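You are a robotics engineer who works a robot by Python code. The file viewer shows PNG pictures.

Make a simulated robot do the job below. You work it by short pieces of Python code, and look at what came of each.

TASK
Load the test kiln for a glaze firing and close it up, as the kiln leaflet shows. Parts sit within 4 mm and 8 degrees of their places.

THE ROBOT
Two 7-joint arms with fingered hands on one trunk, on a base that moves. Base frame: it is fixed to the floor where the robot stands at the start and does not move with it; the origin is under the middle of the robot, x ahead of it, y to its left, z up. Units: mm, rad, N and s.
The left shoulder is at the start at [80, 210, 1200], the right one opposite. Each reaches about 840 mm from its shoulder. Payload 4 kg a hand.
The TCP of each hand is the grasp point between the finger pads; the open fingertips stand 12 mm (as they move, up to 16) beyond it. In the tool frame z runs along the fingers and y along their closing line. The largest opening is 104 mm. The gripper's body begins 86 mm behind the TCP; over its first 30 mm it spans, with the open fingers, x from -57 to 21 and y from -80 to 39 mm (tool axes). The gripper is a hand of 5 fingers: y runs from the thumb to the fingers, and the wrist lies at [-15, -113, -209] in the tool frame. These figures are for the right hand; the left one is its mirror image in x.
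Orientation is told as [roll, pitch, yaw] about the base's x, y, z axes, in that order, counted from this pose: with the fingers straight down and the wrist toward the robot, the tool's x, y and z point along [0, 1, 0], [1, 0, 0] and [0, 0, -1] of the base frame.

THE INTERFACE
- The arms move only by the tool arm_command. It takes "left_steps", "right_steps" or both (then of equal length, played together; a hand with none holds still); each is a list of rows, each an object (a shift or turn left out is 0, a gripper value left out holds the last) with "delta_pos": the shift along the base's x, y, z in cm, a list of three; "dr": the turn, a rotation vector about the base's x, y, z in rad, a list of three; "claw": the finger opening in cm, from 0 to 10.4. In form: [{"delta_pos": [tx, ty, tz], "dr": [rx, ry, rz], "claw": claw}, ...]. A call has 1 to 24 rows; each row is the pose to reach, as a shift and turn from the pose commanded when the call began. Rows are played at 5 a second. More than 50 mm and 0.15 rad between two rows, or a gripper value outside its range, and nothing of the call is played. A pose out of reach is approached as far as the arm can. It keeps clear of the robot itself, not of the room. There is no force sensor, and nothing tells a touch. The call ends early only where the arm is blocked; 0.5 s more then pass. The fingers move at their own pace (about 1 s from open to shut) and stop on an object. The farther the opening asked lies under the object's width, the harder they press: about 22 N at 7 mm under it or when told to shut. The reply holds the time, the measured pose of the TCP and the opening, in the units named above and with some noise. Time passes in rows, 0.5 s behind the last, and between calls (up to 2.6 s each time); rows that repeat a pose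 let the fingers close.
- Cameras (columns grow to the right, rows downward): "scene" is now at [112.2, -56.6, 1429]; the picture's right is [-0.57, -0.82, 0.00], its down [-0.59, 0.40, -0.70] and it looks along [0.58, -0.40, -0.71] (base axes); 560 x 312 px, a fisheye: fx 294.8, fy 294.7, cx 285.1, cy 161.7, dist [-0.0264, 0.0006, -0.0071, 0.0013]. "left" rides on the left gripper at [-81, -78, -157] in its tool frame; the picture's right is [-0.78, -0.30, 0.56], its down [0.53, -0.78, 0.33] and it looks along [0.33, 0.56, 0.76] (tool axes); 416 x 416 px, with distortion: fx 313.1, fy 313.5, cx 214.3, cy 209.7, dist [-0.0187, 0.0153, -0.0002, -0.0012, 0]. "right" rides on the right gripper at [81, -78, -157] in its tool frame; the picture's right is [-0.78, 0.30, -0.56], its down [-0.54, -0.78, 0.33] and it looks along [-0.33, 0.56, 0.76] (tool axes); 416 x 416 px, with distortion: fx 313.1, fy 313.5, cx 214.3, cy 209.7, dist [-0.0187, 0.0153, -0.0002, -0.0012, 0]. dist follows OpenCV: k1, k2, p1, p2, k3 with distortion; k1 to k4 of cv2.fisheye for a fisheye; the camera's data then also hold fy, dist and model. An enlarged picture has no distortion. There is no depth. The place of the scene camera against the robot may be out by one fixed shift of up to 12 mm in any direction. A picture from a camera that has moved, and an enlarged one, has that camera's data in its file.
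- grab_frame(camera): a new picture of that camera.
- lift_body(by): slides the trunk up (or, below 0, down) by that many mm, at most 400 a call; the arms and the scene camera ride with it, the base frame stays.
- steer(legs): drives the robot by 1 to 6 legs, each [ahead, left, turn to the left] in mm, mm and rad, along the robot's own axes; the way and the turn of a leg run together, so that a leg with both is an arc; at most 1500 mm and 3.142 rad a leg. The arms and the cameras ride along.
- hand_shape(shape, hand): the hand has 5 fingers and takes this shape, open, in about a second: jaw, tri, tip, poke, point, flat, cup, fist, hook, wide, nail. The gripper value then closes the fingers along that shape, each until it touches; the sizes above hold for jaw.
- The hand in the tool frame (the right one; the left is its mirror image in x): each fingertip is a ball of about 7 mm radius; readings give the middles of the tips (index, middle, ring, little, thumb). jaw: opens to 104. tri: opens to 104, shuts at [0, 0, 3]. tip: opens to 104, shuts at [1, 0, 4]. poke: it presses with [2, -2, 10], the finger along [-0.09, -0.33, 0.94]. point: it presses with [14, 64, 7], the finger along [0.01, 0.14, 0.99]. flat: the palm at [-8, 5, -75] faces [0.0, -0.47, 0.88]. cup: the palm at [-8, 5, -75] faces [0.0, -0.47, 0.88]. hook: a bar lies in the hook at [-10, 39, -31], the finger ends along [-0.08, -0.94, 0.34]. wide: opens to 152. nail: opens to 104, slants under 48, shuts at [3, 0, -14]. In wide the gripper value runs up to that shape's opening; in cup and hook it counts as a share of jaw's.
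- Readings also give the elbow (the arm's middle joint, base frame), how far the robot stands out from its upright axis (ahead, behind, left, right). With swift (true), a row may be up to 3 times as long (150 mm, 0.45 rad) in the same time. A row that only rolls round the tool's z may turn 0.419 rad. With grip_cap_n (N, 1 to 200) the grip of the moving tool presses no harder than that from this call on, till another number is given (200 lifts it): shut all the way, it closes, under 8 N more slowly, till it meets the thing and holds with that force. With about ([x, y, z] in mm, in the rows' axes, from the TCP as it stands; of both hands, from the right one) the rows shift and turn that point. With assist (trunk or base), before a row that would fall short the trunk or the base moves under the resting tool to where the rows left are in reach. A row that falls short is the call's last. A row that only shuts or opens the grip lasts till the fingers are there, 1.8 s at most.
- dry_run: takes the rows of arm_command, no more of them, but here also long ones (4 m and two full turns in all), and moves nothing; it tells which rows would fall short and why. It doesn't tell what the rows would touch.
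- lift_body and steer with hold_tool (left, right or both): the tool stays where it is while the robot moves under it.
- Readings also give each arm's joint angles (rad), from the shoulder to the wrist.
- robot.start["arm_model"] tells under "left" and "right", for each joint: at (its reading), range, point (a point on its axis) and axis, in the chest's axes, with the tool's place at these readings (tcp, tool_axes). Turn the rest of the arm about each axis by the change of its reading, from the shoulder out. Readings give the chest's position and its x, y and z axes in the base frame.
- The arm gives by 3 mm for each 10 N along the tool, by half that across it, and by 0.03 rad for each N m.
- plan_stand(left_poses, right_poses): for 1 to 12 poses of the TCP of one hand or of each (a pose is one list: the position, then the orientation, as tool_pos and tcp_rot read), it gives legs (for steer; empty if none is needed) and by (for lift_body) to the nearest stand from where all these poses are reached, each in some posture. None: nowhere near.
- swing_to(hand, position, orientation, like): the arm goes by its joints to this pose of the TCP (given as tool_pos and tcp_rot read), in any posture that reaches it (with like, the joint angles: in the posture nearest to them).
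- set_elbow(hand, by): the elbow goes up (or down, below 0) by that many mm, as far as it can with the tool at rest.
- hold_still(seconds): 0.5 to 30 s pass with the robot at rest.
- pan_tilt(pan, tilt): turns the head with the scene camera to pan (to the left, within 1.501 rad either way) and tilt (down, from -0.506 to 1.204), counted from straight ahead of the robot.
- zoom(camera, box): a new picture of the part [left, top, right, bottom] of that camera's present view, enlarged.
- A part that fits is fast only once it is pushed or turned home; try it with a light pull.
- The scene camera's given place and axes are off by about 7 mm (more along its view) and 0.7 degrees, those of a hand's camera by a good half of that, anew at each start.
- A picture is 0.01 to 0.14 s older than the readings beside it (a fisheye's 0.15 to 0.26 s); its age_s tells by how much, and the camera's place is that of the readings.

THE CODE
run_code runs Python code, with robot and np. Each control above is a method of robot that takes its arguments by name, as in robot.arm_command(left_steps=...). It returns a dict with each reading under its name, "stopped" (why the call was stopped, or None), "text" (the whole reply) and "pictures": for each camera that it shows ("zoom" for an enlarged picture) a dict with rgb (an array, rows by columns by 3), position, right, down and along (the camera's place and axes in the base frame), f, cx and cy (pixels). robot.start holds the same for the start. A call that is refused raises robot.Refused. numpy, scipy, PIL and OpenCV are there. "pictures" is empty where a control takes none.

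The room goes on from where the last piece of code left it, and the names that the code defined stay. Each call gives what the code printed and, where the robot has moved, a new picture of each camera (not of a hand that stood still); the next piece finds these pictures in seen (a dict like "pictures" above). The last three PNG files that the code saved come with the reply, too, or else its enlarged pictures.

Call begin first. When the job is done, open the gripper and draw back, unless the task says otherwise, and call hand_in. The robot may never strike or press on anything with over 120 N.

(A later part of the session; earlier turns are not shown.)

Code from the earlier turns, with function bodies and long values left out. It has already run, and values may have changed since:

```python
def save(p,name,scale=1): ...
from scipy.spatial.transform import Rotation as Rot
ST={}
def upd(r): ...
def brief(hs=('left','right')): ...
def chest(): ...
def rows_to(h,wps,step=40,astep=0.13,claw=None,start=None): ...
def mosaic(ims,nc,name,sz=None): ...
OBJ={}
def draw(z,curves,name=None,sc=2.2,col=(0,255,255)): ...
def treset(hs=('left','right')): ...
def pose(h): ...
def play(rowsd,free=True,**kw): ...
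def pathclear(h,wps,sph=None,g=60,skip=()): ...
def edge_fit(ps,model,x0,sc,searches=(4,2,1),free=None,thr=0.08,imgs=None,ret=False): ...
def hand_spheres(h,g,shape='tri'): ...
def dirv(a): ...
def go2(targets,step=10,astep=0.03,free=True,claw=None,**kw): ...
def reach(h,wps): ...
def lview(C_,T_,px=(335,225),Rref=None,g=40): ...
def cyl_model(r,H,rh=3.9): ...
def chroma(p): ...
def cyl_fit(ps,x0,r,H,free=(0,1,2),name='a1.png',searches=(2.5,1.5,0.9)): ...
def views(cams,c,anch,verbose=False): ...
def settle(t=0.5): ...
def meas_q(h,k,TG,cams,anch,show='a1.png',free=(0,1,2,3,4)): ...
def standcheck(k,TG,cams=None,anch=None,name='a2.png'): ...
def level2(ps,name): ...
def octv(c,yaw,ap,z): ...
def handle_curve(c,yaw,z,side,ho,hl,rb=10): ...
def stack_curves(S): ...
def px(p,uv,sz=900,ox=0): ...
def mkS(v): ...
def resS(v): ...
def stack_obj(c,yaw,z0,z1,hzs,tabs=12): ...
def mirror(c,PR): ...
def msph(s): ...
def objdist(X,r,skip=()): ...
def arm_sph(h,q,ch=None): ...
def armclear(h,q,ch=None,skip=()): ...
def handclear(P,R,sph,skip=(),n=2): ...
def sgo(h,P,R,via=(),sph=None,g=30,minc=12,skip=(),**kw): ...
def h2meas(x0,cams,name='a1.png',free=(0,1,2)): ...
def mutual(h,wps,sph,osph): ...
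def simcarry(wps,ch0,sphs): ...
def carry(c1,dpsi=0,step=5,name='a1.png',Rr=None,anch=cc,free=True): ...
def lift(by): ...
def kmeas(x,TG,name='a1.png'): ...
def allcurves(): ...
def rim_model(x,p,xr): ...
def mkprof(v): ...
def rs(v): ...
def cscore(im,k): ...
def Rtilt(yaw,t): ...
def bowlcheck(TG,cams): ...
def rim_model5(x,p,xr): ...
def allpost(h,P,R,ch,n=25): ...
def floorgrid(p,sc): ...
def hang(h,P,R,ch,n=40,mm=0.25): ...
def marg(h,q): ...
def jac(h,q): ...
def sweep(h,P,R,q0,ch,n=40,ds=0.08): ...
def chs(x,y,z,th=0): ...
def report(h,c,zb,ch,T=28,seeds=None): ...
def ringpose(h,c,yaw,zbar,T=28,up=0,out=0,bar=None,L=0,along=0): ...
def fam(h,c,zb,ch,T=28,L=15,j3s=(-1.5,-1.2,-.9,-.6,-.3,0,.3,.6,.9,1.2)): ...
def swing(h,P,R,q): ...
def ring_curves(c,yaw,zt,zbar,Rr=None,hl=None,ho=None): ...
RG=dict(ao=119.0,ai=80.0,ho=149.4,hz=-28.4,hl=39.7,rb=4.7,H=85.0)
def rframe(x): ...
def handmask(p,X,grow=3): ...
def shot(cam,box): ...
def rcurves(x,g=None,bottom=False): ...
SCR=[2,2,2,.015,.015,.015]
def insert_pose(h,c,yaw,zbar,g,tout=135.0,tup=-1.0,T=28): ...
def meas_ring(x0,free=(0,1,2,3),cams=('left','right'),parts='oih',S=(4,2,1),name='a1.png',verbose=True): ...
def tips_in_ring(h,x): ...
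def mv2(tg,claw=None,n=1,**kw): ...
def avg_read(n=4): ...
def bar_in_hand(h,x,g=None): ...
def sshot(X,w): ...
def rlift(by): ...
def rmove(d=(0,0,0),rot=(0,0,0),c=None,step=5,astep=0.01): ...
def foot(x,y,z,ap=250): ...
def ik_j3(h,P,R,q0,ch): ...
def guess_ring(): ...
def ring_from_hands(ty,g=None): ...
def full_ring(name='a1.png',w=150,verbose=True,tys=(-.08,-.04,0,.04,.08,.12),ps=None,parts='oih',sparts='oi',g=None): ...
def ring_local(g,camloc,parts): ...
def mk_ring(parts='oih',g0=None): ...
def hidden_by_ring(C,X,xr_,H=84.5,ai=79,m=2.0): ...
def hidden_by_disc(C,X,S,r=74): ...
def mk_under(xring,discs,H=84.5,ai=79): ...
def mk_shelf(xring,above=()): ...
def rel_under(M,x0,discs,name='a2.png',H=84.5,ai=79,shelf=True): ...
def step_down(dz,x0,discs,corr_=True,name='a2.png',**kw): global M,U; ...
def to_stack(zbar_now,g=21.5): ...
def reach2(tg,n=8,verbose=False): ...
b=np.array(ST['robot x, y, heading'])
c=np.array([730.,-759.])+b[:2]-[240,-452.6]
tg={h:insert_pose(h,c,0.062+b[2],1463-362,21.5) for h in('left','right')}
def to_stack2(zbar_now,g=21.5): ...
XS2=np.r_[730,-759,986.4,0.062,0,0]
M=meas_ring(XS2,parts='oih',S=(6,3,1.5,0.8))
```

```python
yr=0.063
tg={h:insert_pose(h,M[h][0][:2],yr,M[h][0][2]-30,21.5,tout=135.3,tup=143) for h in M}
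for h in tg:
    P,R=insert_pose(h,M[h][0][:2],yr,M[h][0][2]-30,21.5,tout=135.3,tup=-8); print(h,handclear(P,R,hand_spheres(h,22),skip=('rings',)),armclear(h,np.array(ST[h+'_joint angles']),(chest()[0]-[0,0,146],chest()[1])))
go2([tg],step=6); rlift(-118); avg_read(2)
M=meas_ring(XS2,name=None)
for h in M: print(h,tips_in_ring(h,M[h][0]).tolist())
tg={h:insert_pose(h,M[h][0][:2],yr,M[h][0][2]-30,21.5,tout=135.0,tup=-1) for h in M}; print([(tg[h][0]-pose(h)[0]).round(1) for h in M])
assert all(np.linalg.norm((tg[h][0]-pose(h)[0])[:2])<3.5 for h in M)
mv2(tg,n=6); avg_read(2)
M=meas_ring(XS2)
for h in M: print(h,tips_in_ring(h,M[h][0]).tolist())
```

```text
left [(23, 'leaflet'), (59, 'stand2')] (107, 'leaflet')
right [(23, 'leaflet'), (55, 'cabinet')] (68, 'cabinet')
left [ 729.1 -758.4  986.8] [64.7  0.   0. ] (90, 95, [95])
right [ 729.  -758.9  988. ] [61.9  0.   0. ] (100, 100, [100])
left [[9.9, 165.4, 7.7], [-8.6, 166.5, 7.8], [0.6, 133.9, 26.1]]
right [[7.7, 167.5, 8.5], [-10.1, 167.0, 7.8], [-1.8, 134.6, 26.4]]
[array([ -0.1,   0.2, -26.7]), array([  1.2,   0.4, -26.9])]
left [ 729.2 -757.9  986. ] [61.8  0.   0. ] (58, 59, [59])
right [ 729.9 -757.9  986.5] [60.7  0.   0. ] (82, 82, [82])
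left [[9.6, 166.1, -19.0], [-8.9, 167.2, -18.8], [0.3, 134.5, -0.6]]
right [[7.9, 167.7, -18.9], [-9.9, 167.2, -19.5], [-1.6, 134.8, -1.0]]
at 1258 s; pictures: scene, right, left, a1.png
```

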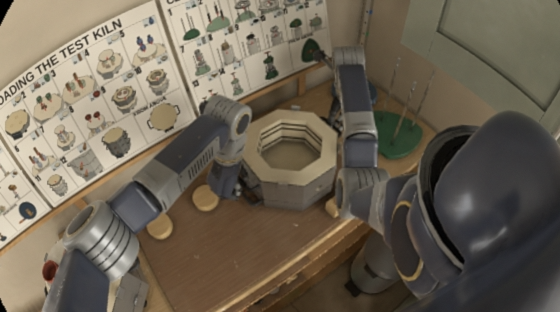

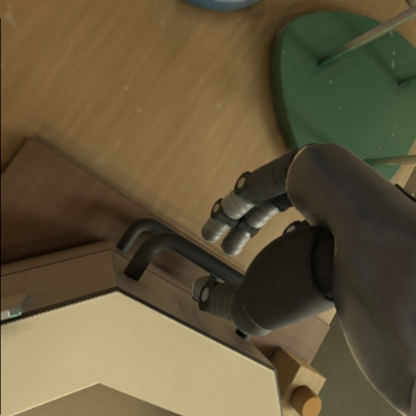

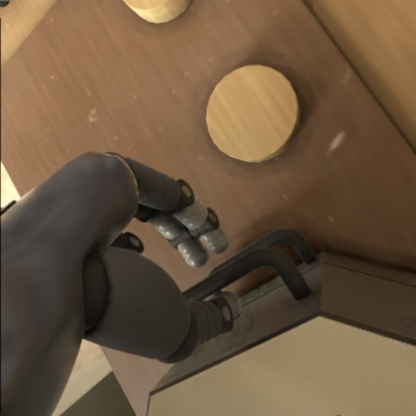

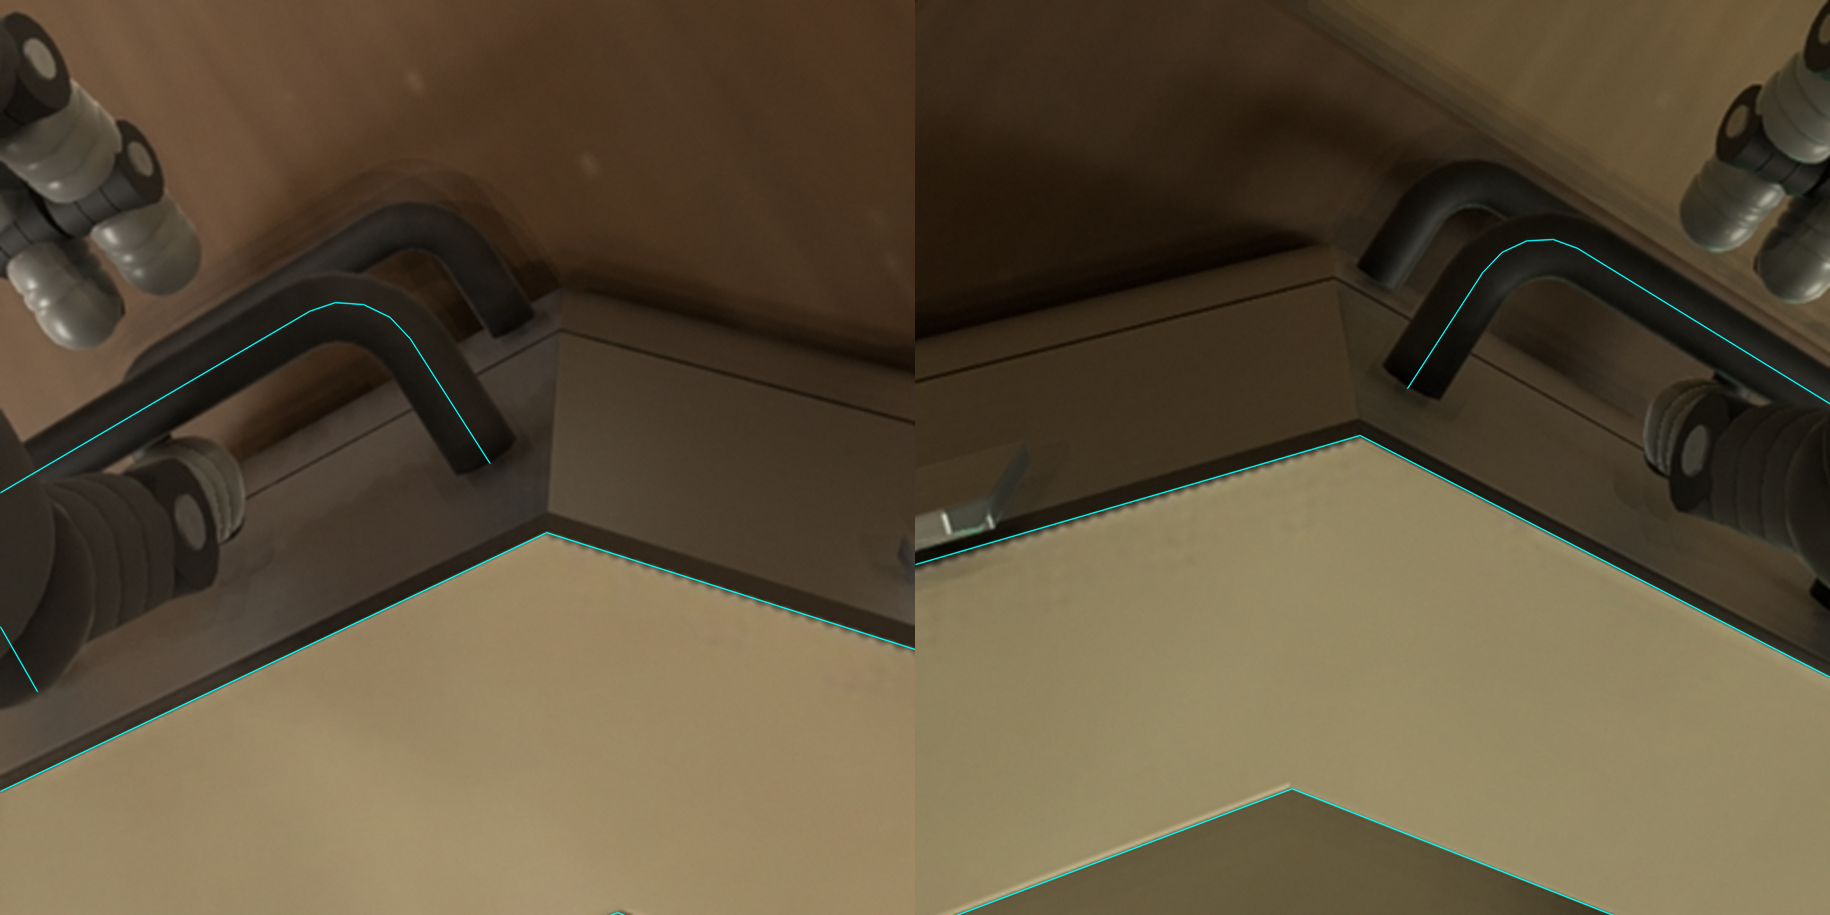

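```python
def close_on(XS,g=None,along=1.5,parts='oih',deep=0):
    global M
    g=g or RG; sh=dirv(yr)*along
    tg={h:insert_pose(h,M[h][0][:2]+sh[:2],yr,M[h][0][2]+g['hz'],14,tout=135.7,tup=-2.5+deep) for h in M}
    mv2(tg,claw=14,n=1); avg_read(2); M=meas_ring(XS,name=None,parts=parts)
    for h in M: print(h,tips_in_ring(h,M[h][0]).tolist())
    tg={h:ringpose(h,M[h][0][:2],yr,M[h][0][2]+g['hz']+deep,out=0.8,along=along) for h in M}
    mv2(tg,claw=7,n=1); settle()
    play({'left':[{'claw':0.0}]*3,'right':[{'claw':0.0}]*3},grip_cap_n=30); avg_read(3)
    M=meas_ring(XS,name=None,parts=parts)
    for h in M: print(h,tips_in_ring(h,M[h][0]).tolist(),'bar',bar_in_hand(h,M[h][0]))
close_on(XS2)
BH={h:bar_in_hand(h,M[h][0]) for h in('left','right')}
Pb={h:pose(h)[0] for h in BH}
rlift(9); avg_read(3); print([(pose(h)[0]-Pb[h]).round(1) for h in BH])
M=full_ring(parts='oih',sparts='oiv',tys=(-.02,.01,.04)); print(ST['left_fingertips'],ST['right_fingertips'])
```

```text
left [ 729.7 -757.5  985.9] [63.  0.  0.] (55, 58, [58])
right [ 728.9 -756.4  986.9] [61.5  0.   0. ] (81, 81, [81])
left [[8.3, 159.5, -16.1], [-8.2, 159.7, -15.5], [0.8, 135.0, -1.5]]
right [[11.7, 161.2, -16.8], [-7.1, 161.7, -17.4], [2.1, 135.4, -1.2]]
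left [ 730.2 -759.4  985.9] [68.7  0.   0. ] (57, 61, [61])
right [ 729.5 -758.7  985.8] [64.9  0.   0. ] (77, 79, [79])
left [[5.9, 144.7, -10.7], [-7.5, 144.5, -8.8], [0.3, 136.1, -6.9]] bar [ 1.5  2.1 -9.4]
right [[8.7, 143.7, -11.1], [-7.8, 144.7, -8.6], [0.4, 137.8, -6.7]] bar [ -1.1   3.2 -10.5]
[array([-1.7,  1.4,  5.3]), array([-0.9, -0. ,  6.3])]
hands [ 727.1 -758.4  991. ] [ 75.1  -1.9 -43. ] (131, 145, [62, 83])
scene [ 730.4 -760.3  991. ] [ 76.3   5.2 -45.9] (171, 194, [194])
left [ 728.2 -758.5  989.7] [ 84.   10.6 -52. ] (60, 62, [62]) bar [ 2.4  2.4 -9.1]
right [ 727.5 -758.5  991.4] [ 72.4  -1.3 -48.3] (78, 81, [81]) bar [  0.2   3.3 -10.6]
[[-4.4, 3.1, 2.2], [9.4, 2.2, 2.4], [24.9, -4.3, -65.5], [36.3, -5.2, -71.4], [2.1, -5.5, 2.2]] [[9.6, 2.1, 2.9], [-9.5, 2.8, 1.6], [-24.4, -5.2, -65.2], [-36.5, -5.2, -69.5], [1.1, -3.2, 0.0]]
at 1271 s; pictures: scene, right, left, a1.png
```

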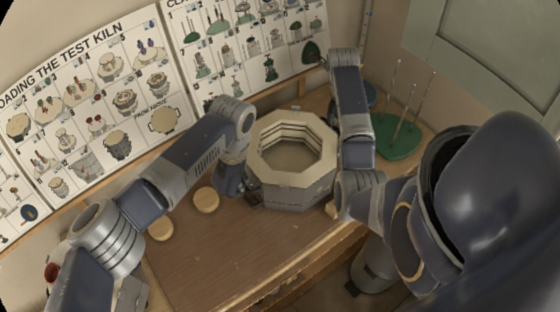

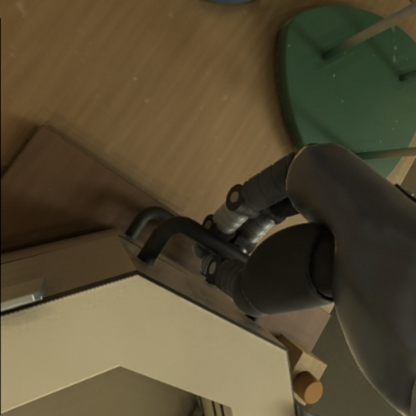

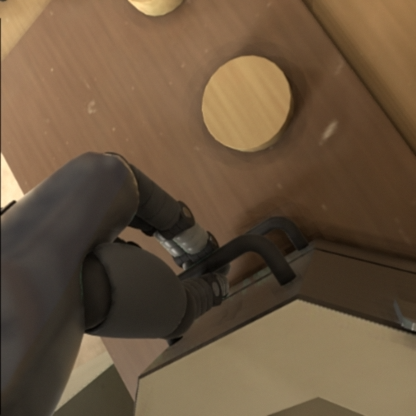

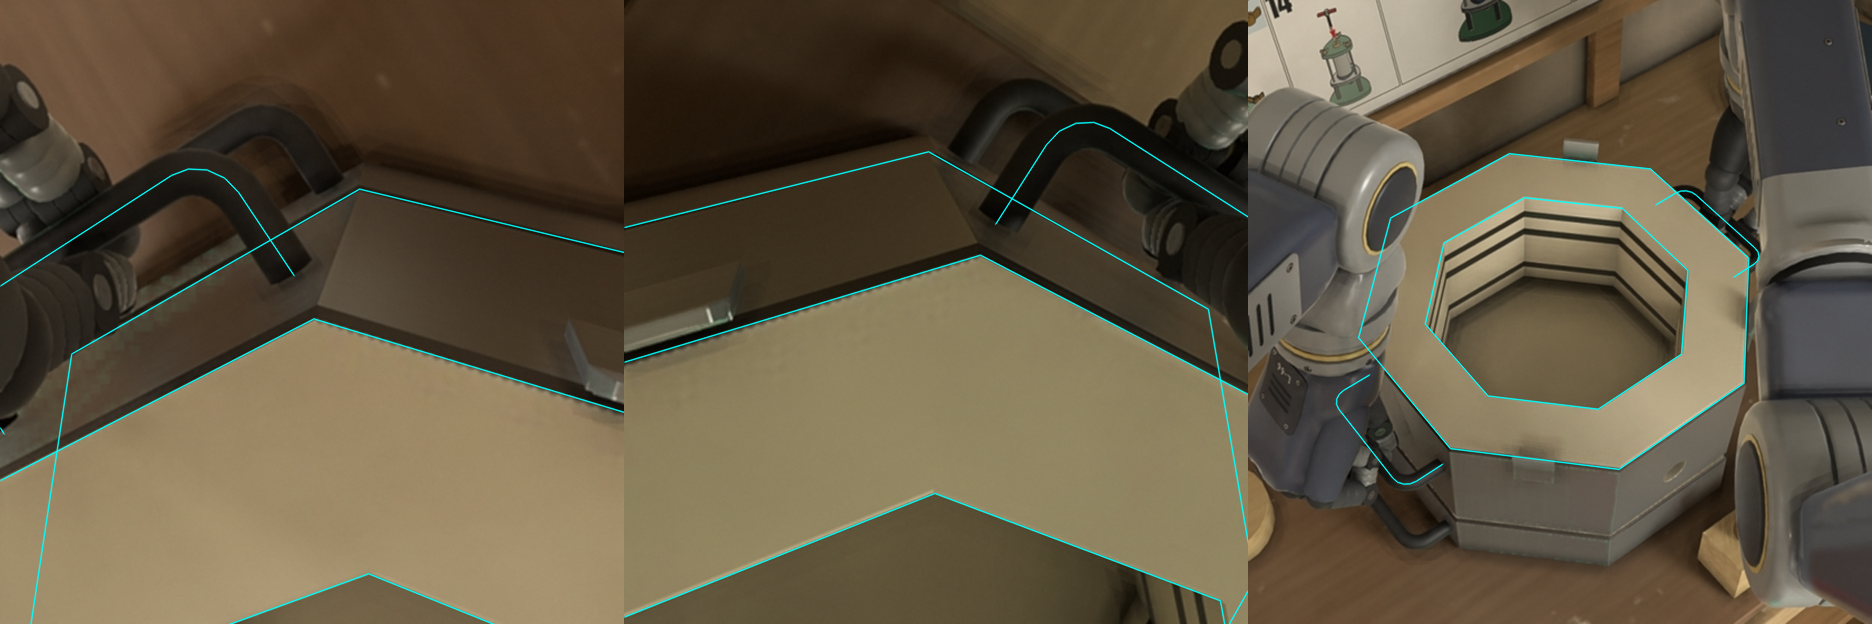

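```python
rlift(14); avg_read(3)
BH={'left':np.array([2.3,2.3,-9.2]),'right':np.array([0,3.2,-10.6])}
M=full_ring(parts='oihbv',sparts='oibv',tys=(-.16,-.12,-.08,-.04,0)); print(ST['left_fingertips'],ST['right_fingertips'])
```

```text
hands [ 732.2 -755.7  999.9] [ 76.4 -30.5  20.3] (76, 94, [43, 51])
scene [ 728.1 -757.7  997.5] [72.5 -9.9 -2.8] (27, 48, [48])
left [ 731.  -755.1 1002.2] [ 68.8 -27.7  11.3] (42, 44, [44]) bar [-1.3  9.  -5. ]
right [ 731.9 -755.9 1000.4] [ 71.1 -25.8  10.4] (46, 52, [52]) bar [ 1.5  4.1 -8.4]
[[-10.0, 2.5, 2.9], [9.1, 3.5, 2.6], [24.9, -4.3, -65.5], [36.3, -5.2, -71.4], [1.3, -3.9, 1.7]] [[9.3, 1.6, 2.0], [-9.6, 2.0, 0.4], [-24.4, -5.2, -65.2], [-36.5, -5.2, -69.5], [0.2, -3.3, 1.1]]
at 1273 s; pictures: scene, right, left, a1.png
```

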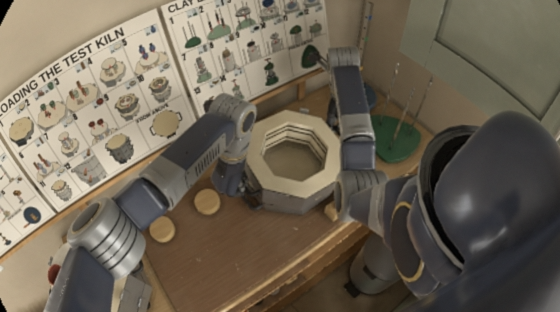

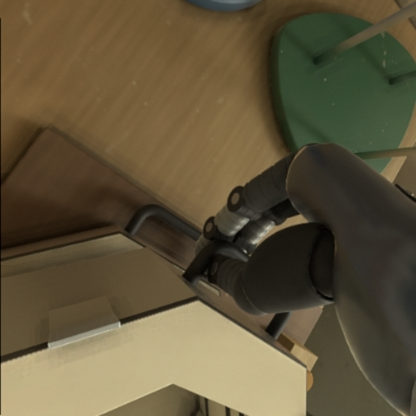

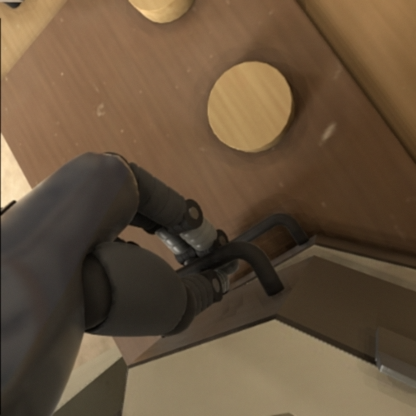

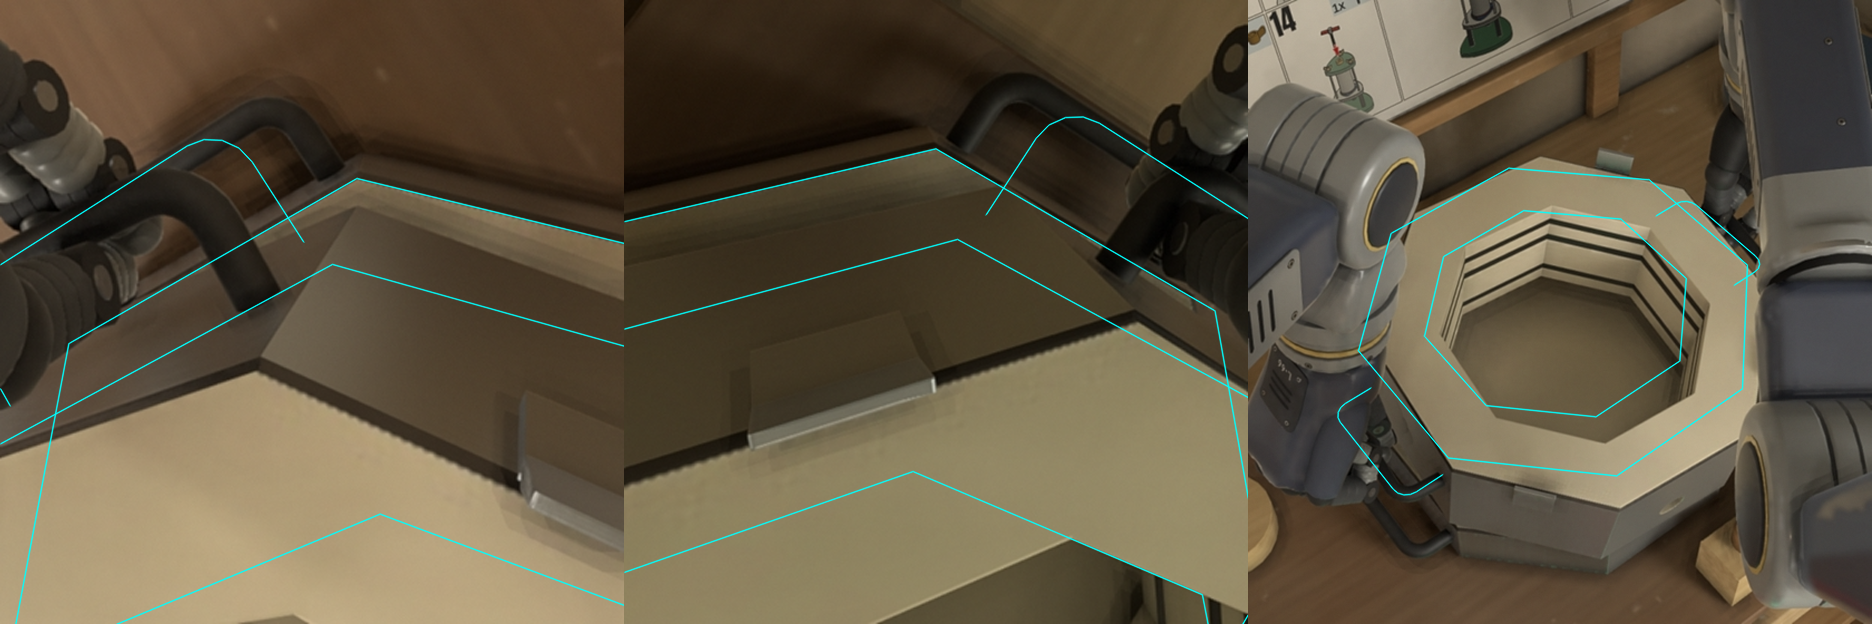

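```python
pl,pr,pS=M['left'][1],M['right'][1],M['scene'][1]
best=[]
for ty in(-.12,-.17,-.22,-.27):
    for dx in(-10,-17,-24):
        for dyaw in(-.03,-.06,-.09):
            x0=ring_from_hands(ty); R=rframe(x0)[1]; x0[:3]+=R@[dx,0,0]; x0[3]+=dyaw
            x,i=edge_fit([pS],mk_ring('oi'),x0,SCR,(6,3),thr=0.06); best.append((i[0],x))
best.sort(key=lambda a:-a[0]); x=best[0][1]
xs,i=edge_fit([pS],mk_ring('oibv'),x,SCR,(3,1.5,0.8),thr=0.06); print(xs,i)
xh,i=edge_fit([pl,pr],mk_ring('oihbv'),xs,SCR,(4,2,1),thr=0.06); print(xh,i,[bar_in_hand(h,xh) for h in('left','right')])
c,R=rframe(xh); print((c+octv((0,0),0,120,-84.5)@R.T).round(0))
pS2=sshot([640,-770,920],110)
mosaic([draw(pl,rcurves(xh,bottom=True),sc=1.5),draw(pr,rcurves(xh,bottom=True),sc=1.5),draw(pS,rcurves(xs),sc=624/560)],3,'a1.png'); save(pS2,'a2.png',1.8)
```

```text
[ 709.774 -760.279 1003.038   -0.008    0.011   -0.164] (212, 257, [257])
[ 706.828 -758.908 1002.348   -0.005    0.011   -0.164] (100, 109, [81, 28]) [array([ 6.9,  4.5, -9.8]), array([-29.6,   6. ,  -5.5])]
[[ 839. -709.  939.]
 [ 770. -638.  929.]
 [ 672. -638.  912.]
 [ 602. -708.  900.]
 [ 602. -807.  899.]
 [ 671. -878.  909.]
 [ 769. -878.  926.]
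 [ 839. -808.  938.]
 [ 839. -709.  939.]]
at 1273 s; pictures: a1.png, a2.png
```

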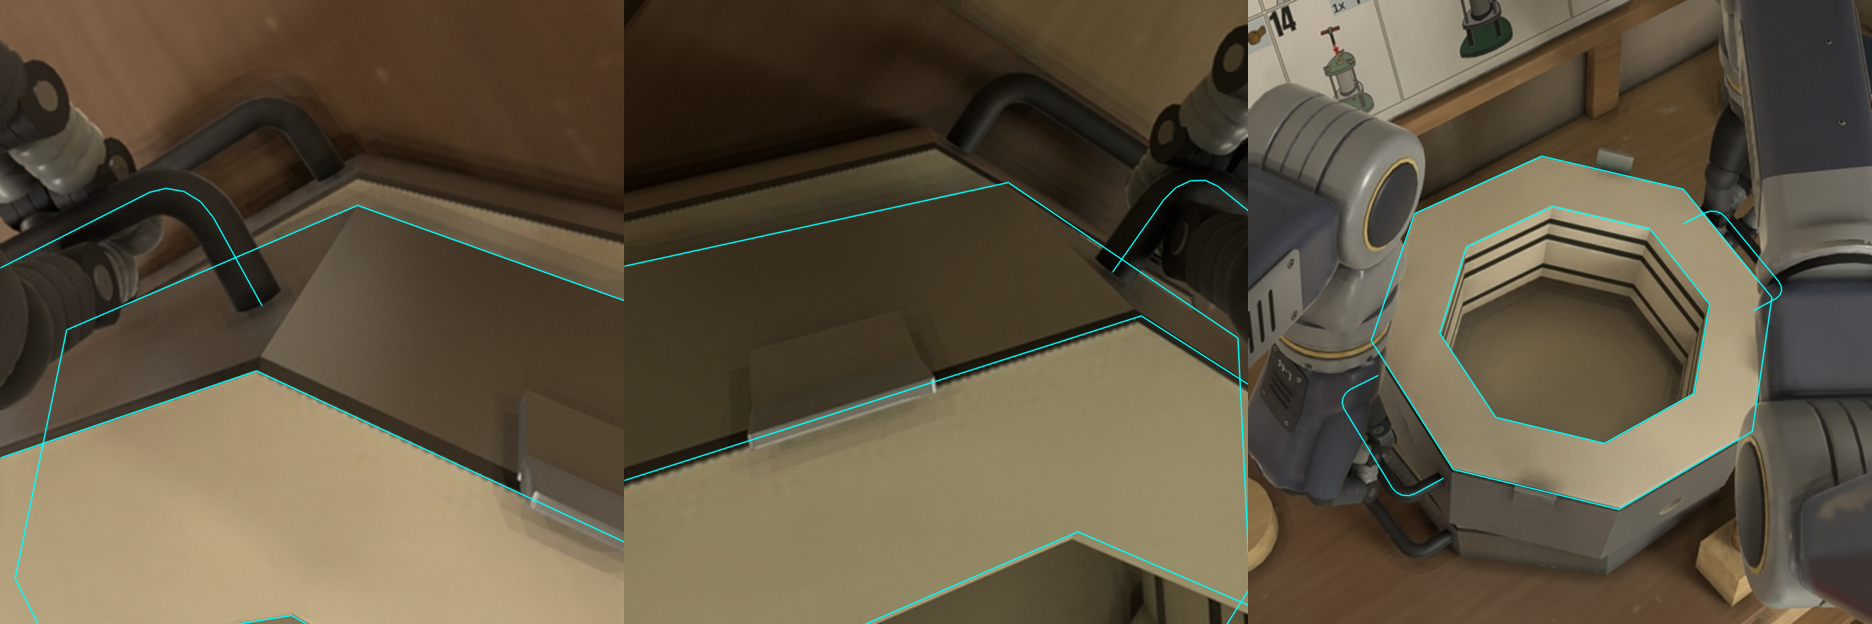

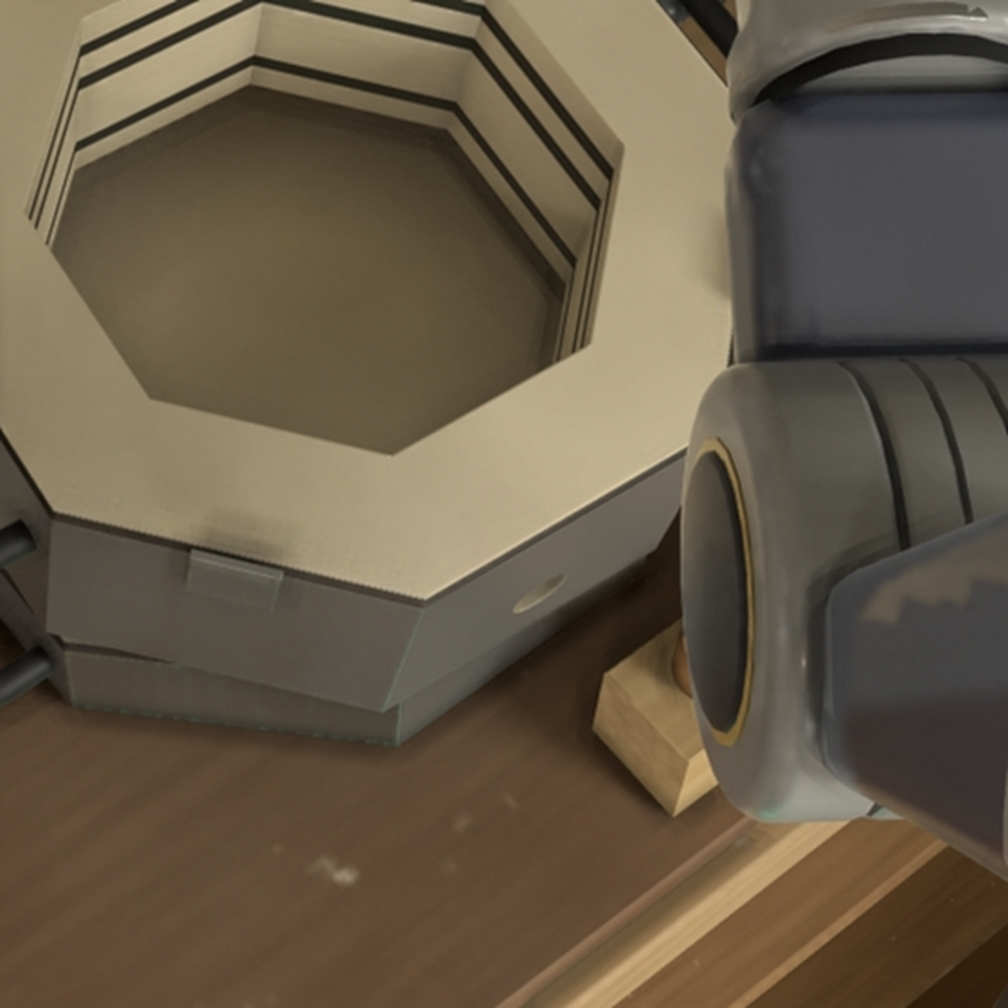

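```python
rmove((0,0,-12),step=1.0); avg_read(2)
def scan_ring(x_guess,name='a1.png',g=None,parts='oihbv',sparts='oibv',dxs=(-6,0,6),dys=(-.03,0,.03),dts=(-.03,0,.03)):
    pl,pr,pS=shot('left',[176,176,416,416]),shot('right',[0,176,240,416]),sshot(x_guess[:3]-[0,0,20],150); best=[]
    for dt in dts:
        for dx in dxs:
            for dy in dys:
                x,i=edge_fit([pS],mk_ring(sparts.replace('b','').replace('v',''),g),x_guess+[dx,0,0,dy,0,dt],SCR,(6,3),thr=0.06); best.append((i[0],x))
    best.sort(key=lambda a:-a[0]); xs,i=edge_fit([pS],mk_ring(sparts,g),best[0][1],SCR,(3,1.5,0.8),thr=0.06); print('scene',xs,i); out={'scene':(xs,pS)}
    for h,p in(('left',pl),('right',pr)):
        x,i=edge_fit([p],mk_ring(parts,g),xs-[2,-1,0,0,0,0],SCR,(5,2.5,1),thr=0.06); print(h,x,i,bar_in_hand(h,x,g)); out[h]=(x,p)
    if name: mosaic([draw(pl,rcurves(out['left'][0],g,bottom=True),sc=1.5),draw(pr,rcurves(out['right'][0],g,bottom=True),sc=1.5),draw(pS,rcurves(xs,g),sc=624/560)],3,name)
    return out
M=scan_ring(np.r_[714,-760,992,-0.005,0.005,-0.06])
```

```text
scene [ 710.783 -759.257  994.703   -0.012    0.009   -0.067] (187, 219, [219])
left [ 707.978 -757.268  992.163   -0.041    0.045   -0.038] (54, 66, [66]) [  5.2   4.5 -16. ]
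right [ 707.954 -758.415  992.635    0.002   -0.026   -0.046] (74, 82, [82]) [-29.8   2.9 -12.4]
at 1277 s; pictures: scene, right, left, a1.png
```

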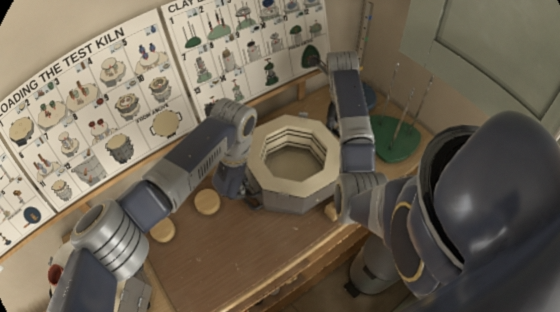

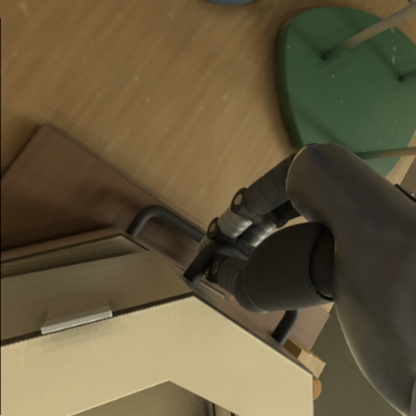

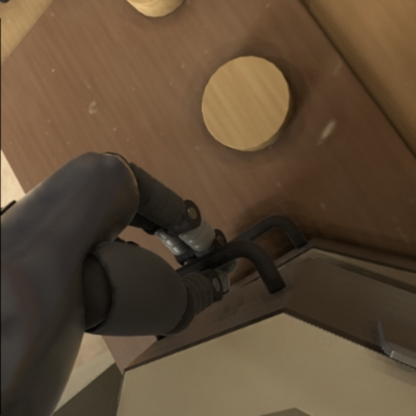

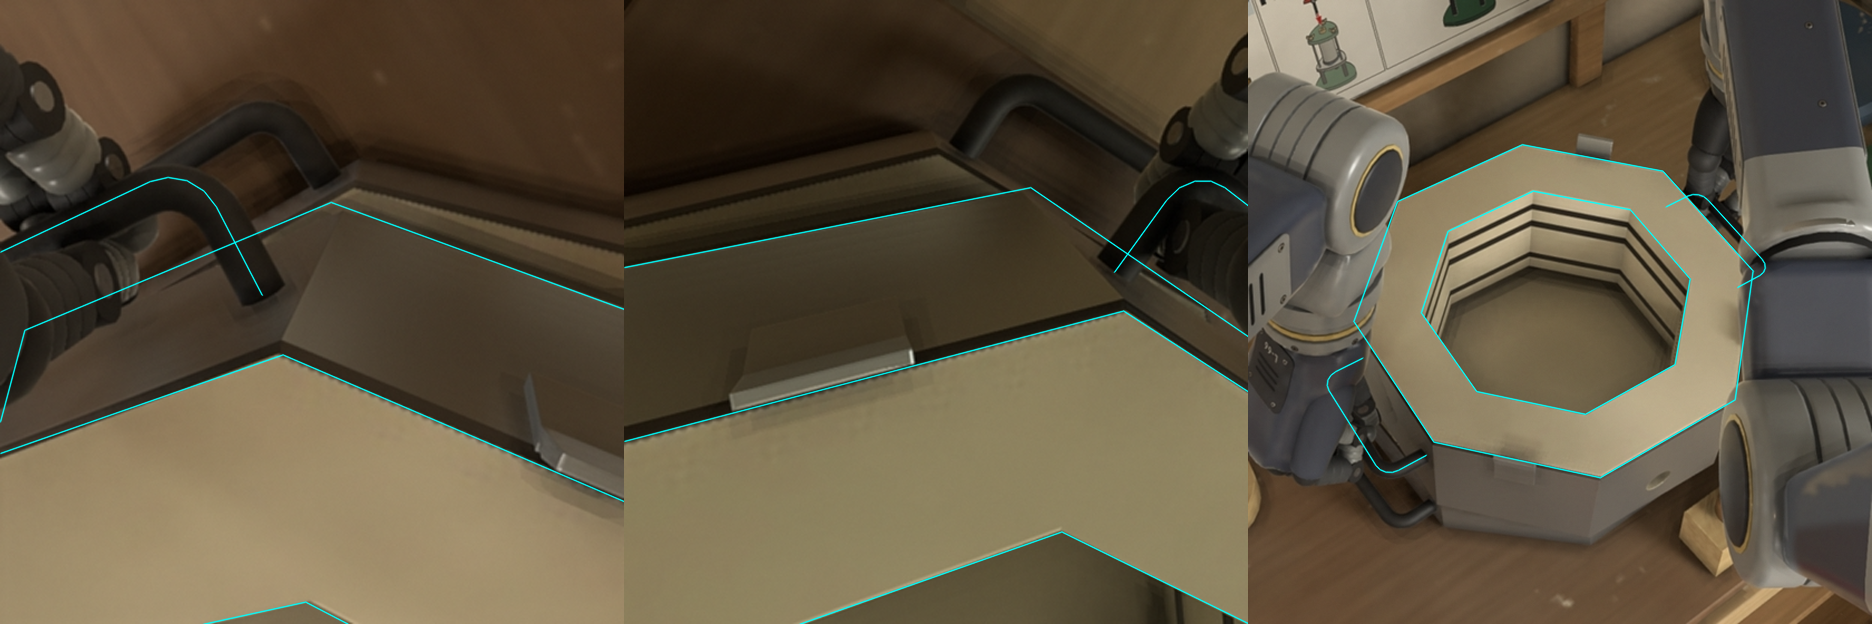

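```python
rmove((0,0,-9),step=1.0); avg_read(2)
M=scan_ring(np.r_[711,-759,987,-0.012,0.0,-0.0],dts=(0,),parts='oih')
for h in('left','right'): print(h,tips_in_ring(h,M[h][0]).tolist())
brief()
```

```text
scene [ 713.915 -759.537  986.597   -0.012    0.002   -0.003] (233, 250, [250])
left [ 712.09  -758.045  985.575   -0.006    0.014   -0.007] (43, 46, [46]) [  6.6   4.4 -11.9]
right [ 710.578 -758.949  985.14    -0.012    0.001   -0.001] (46, 46, [46]) [-30.6   2.4 -10. ]
left [[16.8, 142.7, -14.1], [-2.1, 140.5, -10.7], [6.5, 136.5, -9.4]]
right [[38.2, 140.9, -11.5], [19.6, 141.1, -9.3], [29.8, 137.9, -7.1]]
left [720.6, -617.5, 949.1] [0.0, 0.491, 1.637] gap 0.1 q [-0.511, 1.141, -1.21, 0.559, 0.974, -1.522, 2.677] elb [561.8, -351.4, 1232.5]
right [738.4, -899.6, 946.6] [-0.006, 0.491, -1.504] gap 0.1 q [0.518, 0.674, 0.044, 1.07, -0.157, -1.651, 0.935] elb [472.5, -740.0, 1120.6]
t 1280.0 base [242.4, -452.9, 0.011] chest [243.9, -452.8, 1363.5] stopped None
at 1280 s; pictures: scene, right, left, a1.png
```

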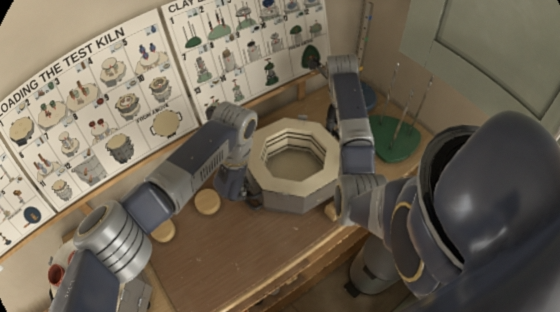

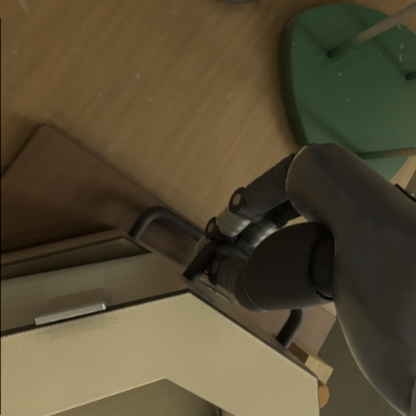

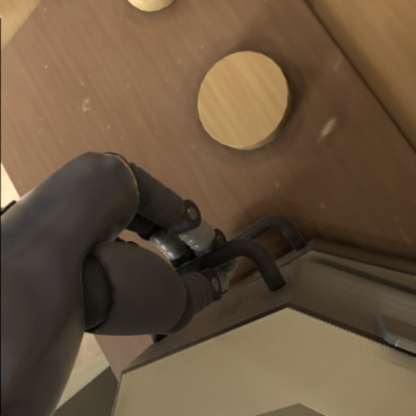

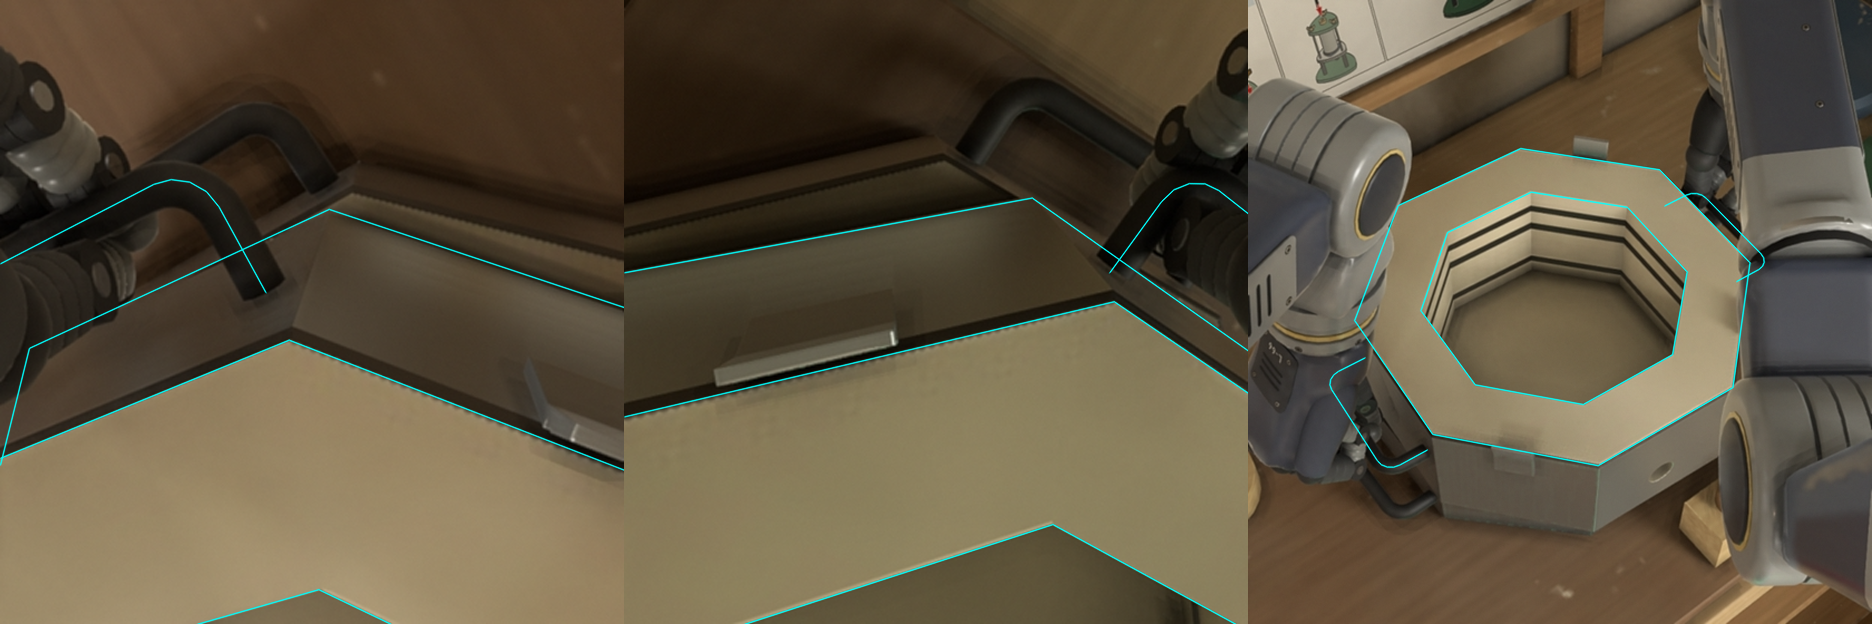

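```python
XS2=np.r_[711.4,-758.5,985.6,-0.011,0,0]; yr=-0.011
tg={h:(pose(h)[0]+dirv(yr+(1 if h=='left' else -1)*np.pi/2)*1.5+[0,0,1.5],pose(h)[1]) for h in('left','right')}
mv2(tg,claw=9); play({'left':[{'claw':0.9}]*2,'right':[{'claw':0.9}]*2}); avg_read(2)
M=meas_ring(XS2,name=None,S=(4,2,1))
for h in M: print(h,tips_in_ring(h,M[h][0]).tolist())
def at_along(h,x,g_,tout,tup,along):
    return insert_pose(h,x[:2]+dirv(yr)[:2]*along,yr,x[2]-30,g_,tout=tout,tup=tup)
al={h:tips_in_ring(h,M[h][0])[2,0] for h in M}
tg={h:at_along(h,M[h][0],17,135.3,0,al[h]-(4 if h=='right' else 0)) for h in M}; print([(tg[h][0]-pose(h)[0]).round(1) for h in M])
mv2(tg,claw=17,n=2); avg_read(2)
M=meas_ring(XS2,name='a1.png',S=(4,2,1))
for h in M: print(h,tips_in_ring(h,M[h][0]).tolist())
```

```text
left [ 711.5 -758.8  986.2] [-14.2   0.    0. ] (48, 50, [50])
right [ 711.1 -757.6  985.7] [-13.5   0.    0. ] (46, 48, [48])
left [[15.7, 156.9, -12.9], [-2.2, 155.3, -12.3], [8.8, 134.4, 0.4]]
right [[38.8, 152.5, -9.7], [22.0, 153.4, -9.0], [29.6, 136.0, 0.4]]
[array([ 0.9,  3.5, -1.1]), array([-4.2, -4.8, -2.4])]
left [ 712.1 -758.6  986.8] [-13.2   0.    0. ] (50, 51, [51])
right [ 710.9 -758.3  986. ] [-12.9   0.    0. ] (43, 43, [43])
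left [[16.9, 161.8, -15.6], [-1.0, 161.8, -15.8], [7.5, 133.3, 0.7]]
right [[34.4, 161.7, -15.3], [17.6, 162.7, -15.0], [26.0, 134.4, 1.4]]
at 1285 s; pictures: scene, right, left, a1.png
```

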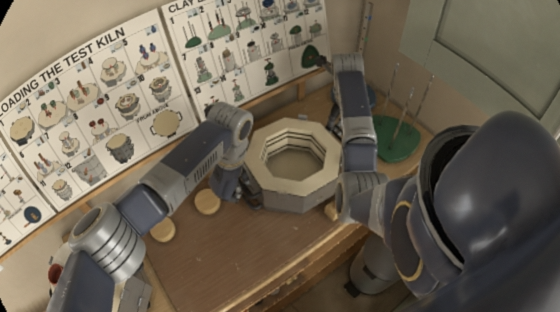

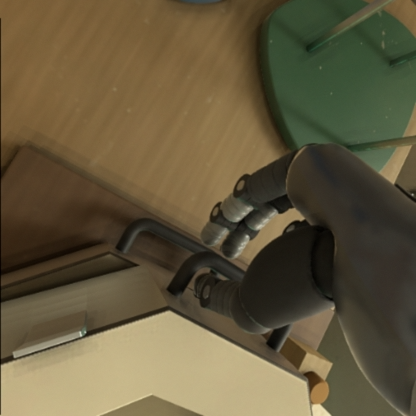

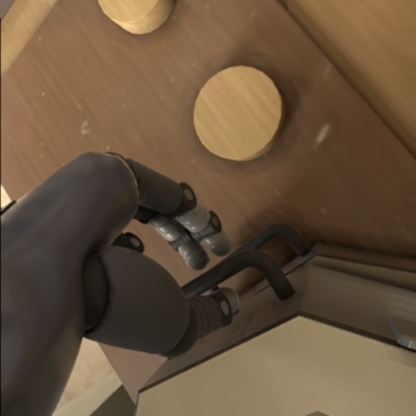

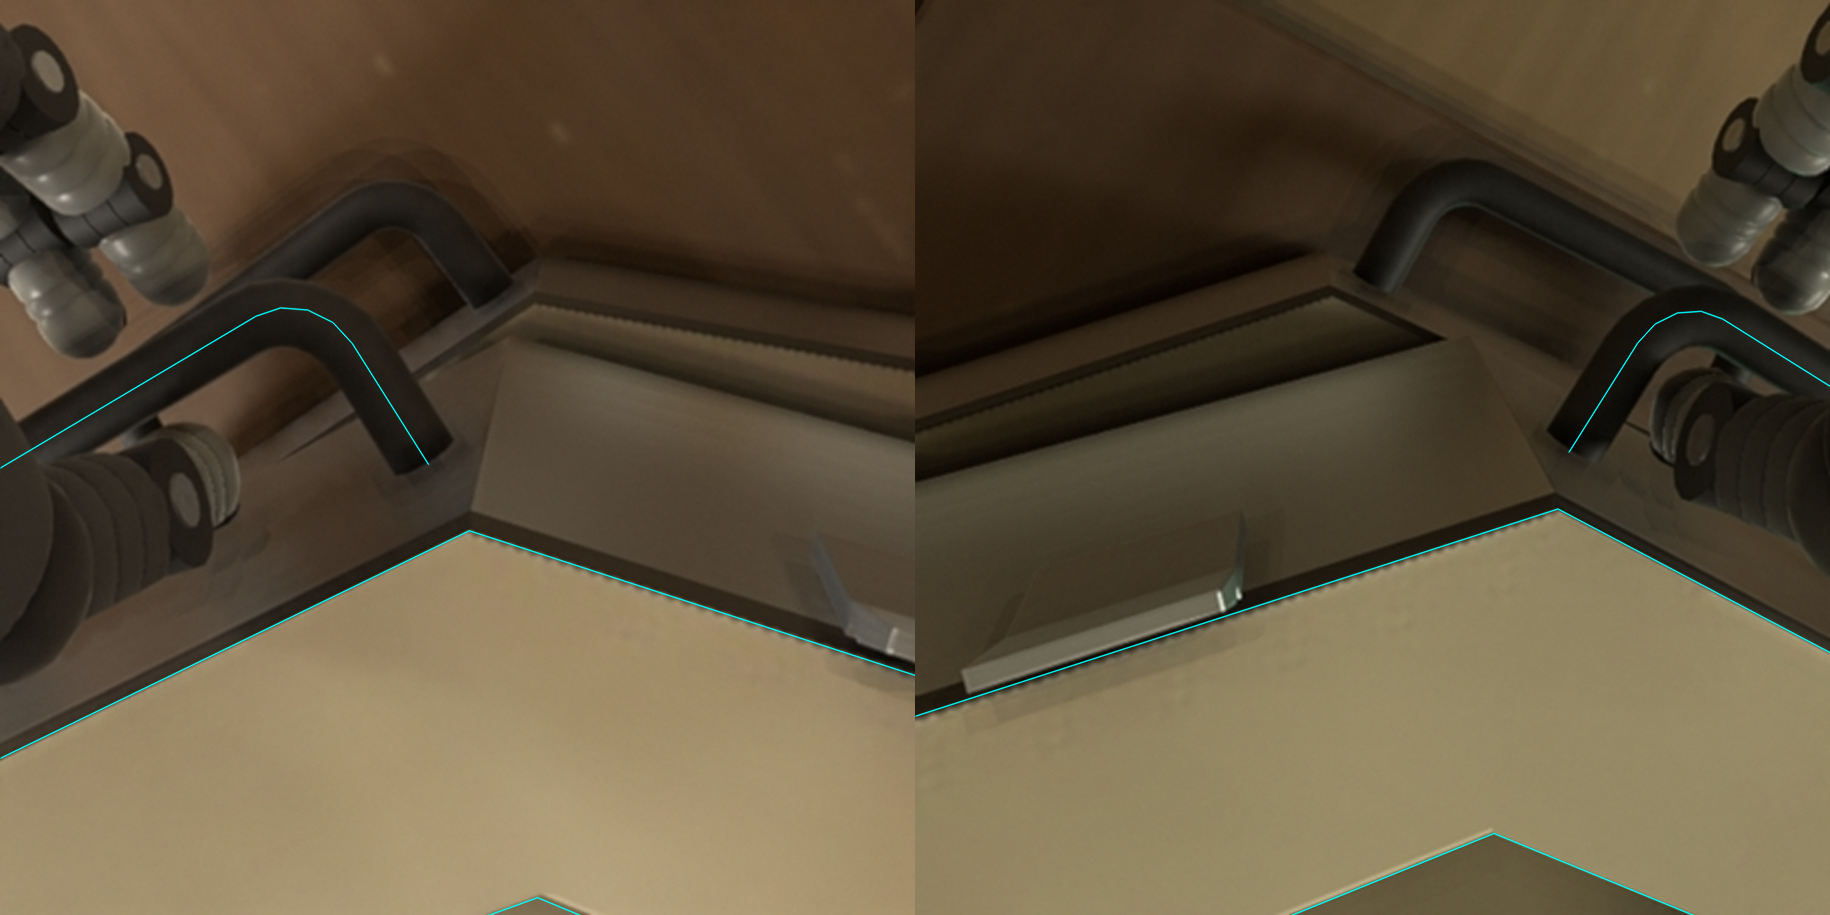

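```python
BP=np.array([0,0,0.5]); yr=-0.0125
def pad_align(XS,g=None,parts='oih',n_it=3,tol=0.9,along=0.0,T=28):
    global M
    g=g or RG
    for it in range(n_it):
        tg={h:ringpose(h,M[h][0][:2],yr,M[h][0][2]+g['hz'],bar=BP,along=along,T=T) for h in M}; d={h:tg[h][0]-pose(h)[0] for h in M}; print('need',[d[h].round(1) for h in M])
        mvs={h:tg[h] for h in M if np.linalg.norm(d[h])>tol}
        if not mvs: break
        mv2(mvs,n=int(max(np.linalg.norm(d[h]) for h in M)/4)+1); avg_read(2); M=meas_ring(XS,name=None,S=(3,1.5,0.8),parts=parts,verbose=False)
        print([(M[h][0][:3].round(1),bar_in_hand(h,M[h][0],g)) for h in M])
pad_align(XS2)
M=meas_ring(XS2,S=(3,1.5,0.8))
for h in M: print(h,tips_in_ring(h,M[h][0]).tolist())
```

```text
need [array([-8. , -0.1,  5.3]), array([-26.3,   1.3,   4.8])]
[(array([ 711.9, -759.4,  986. ]), array([-0.2, -1.1,  1.3])), (array([ 711.5, -758.2,  986.5]), array([ 0.5, -0.6, -0.7]))]
need [array([ 0.4, -1.2, -0.2]), array([ 0.4, -0.2,  1.3])]
[(array([ 711.8, -758.5,  986.4]), array([-0. ,  0.5,  0.6])), (array([ 712. , -759.6,  985.1]), array([ 0.6, -0.1,  1.6]))]
need [array([-0. ,  0.5, -0.3]), array([ 0.5,  0.5, -0.9])]
[(array([ 711.8, -758.5,  986.2]), array([-0. ,  0.5,  0.7])), (array([ 711.6, -759.2,  985.5]), array([0.5, 0.2, 0.3]))]
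left [ 711.9 -758.6  986.3] [-12.4   0.    0. ] (75, 75, [75])
right [ 711.5 -759.2  985.5] [-12.6   0.    0. ] (89, 90, [90])
left [[9.0, 161.2, -9.9], [-8.9, 161.2, -10.1], [-0.4, 132.6, 6.3]]
right [[7.4, 160.4, -10.5], [-9.4, 161.5, -10.1], [-0.8, 133.0, 6.1]]
at 1290 s; pictures: scene, right, left, a1.png
```

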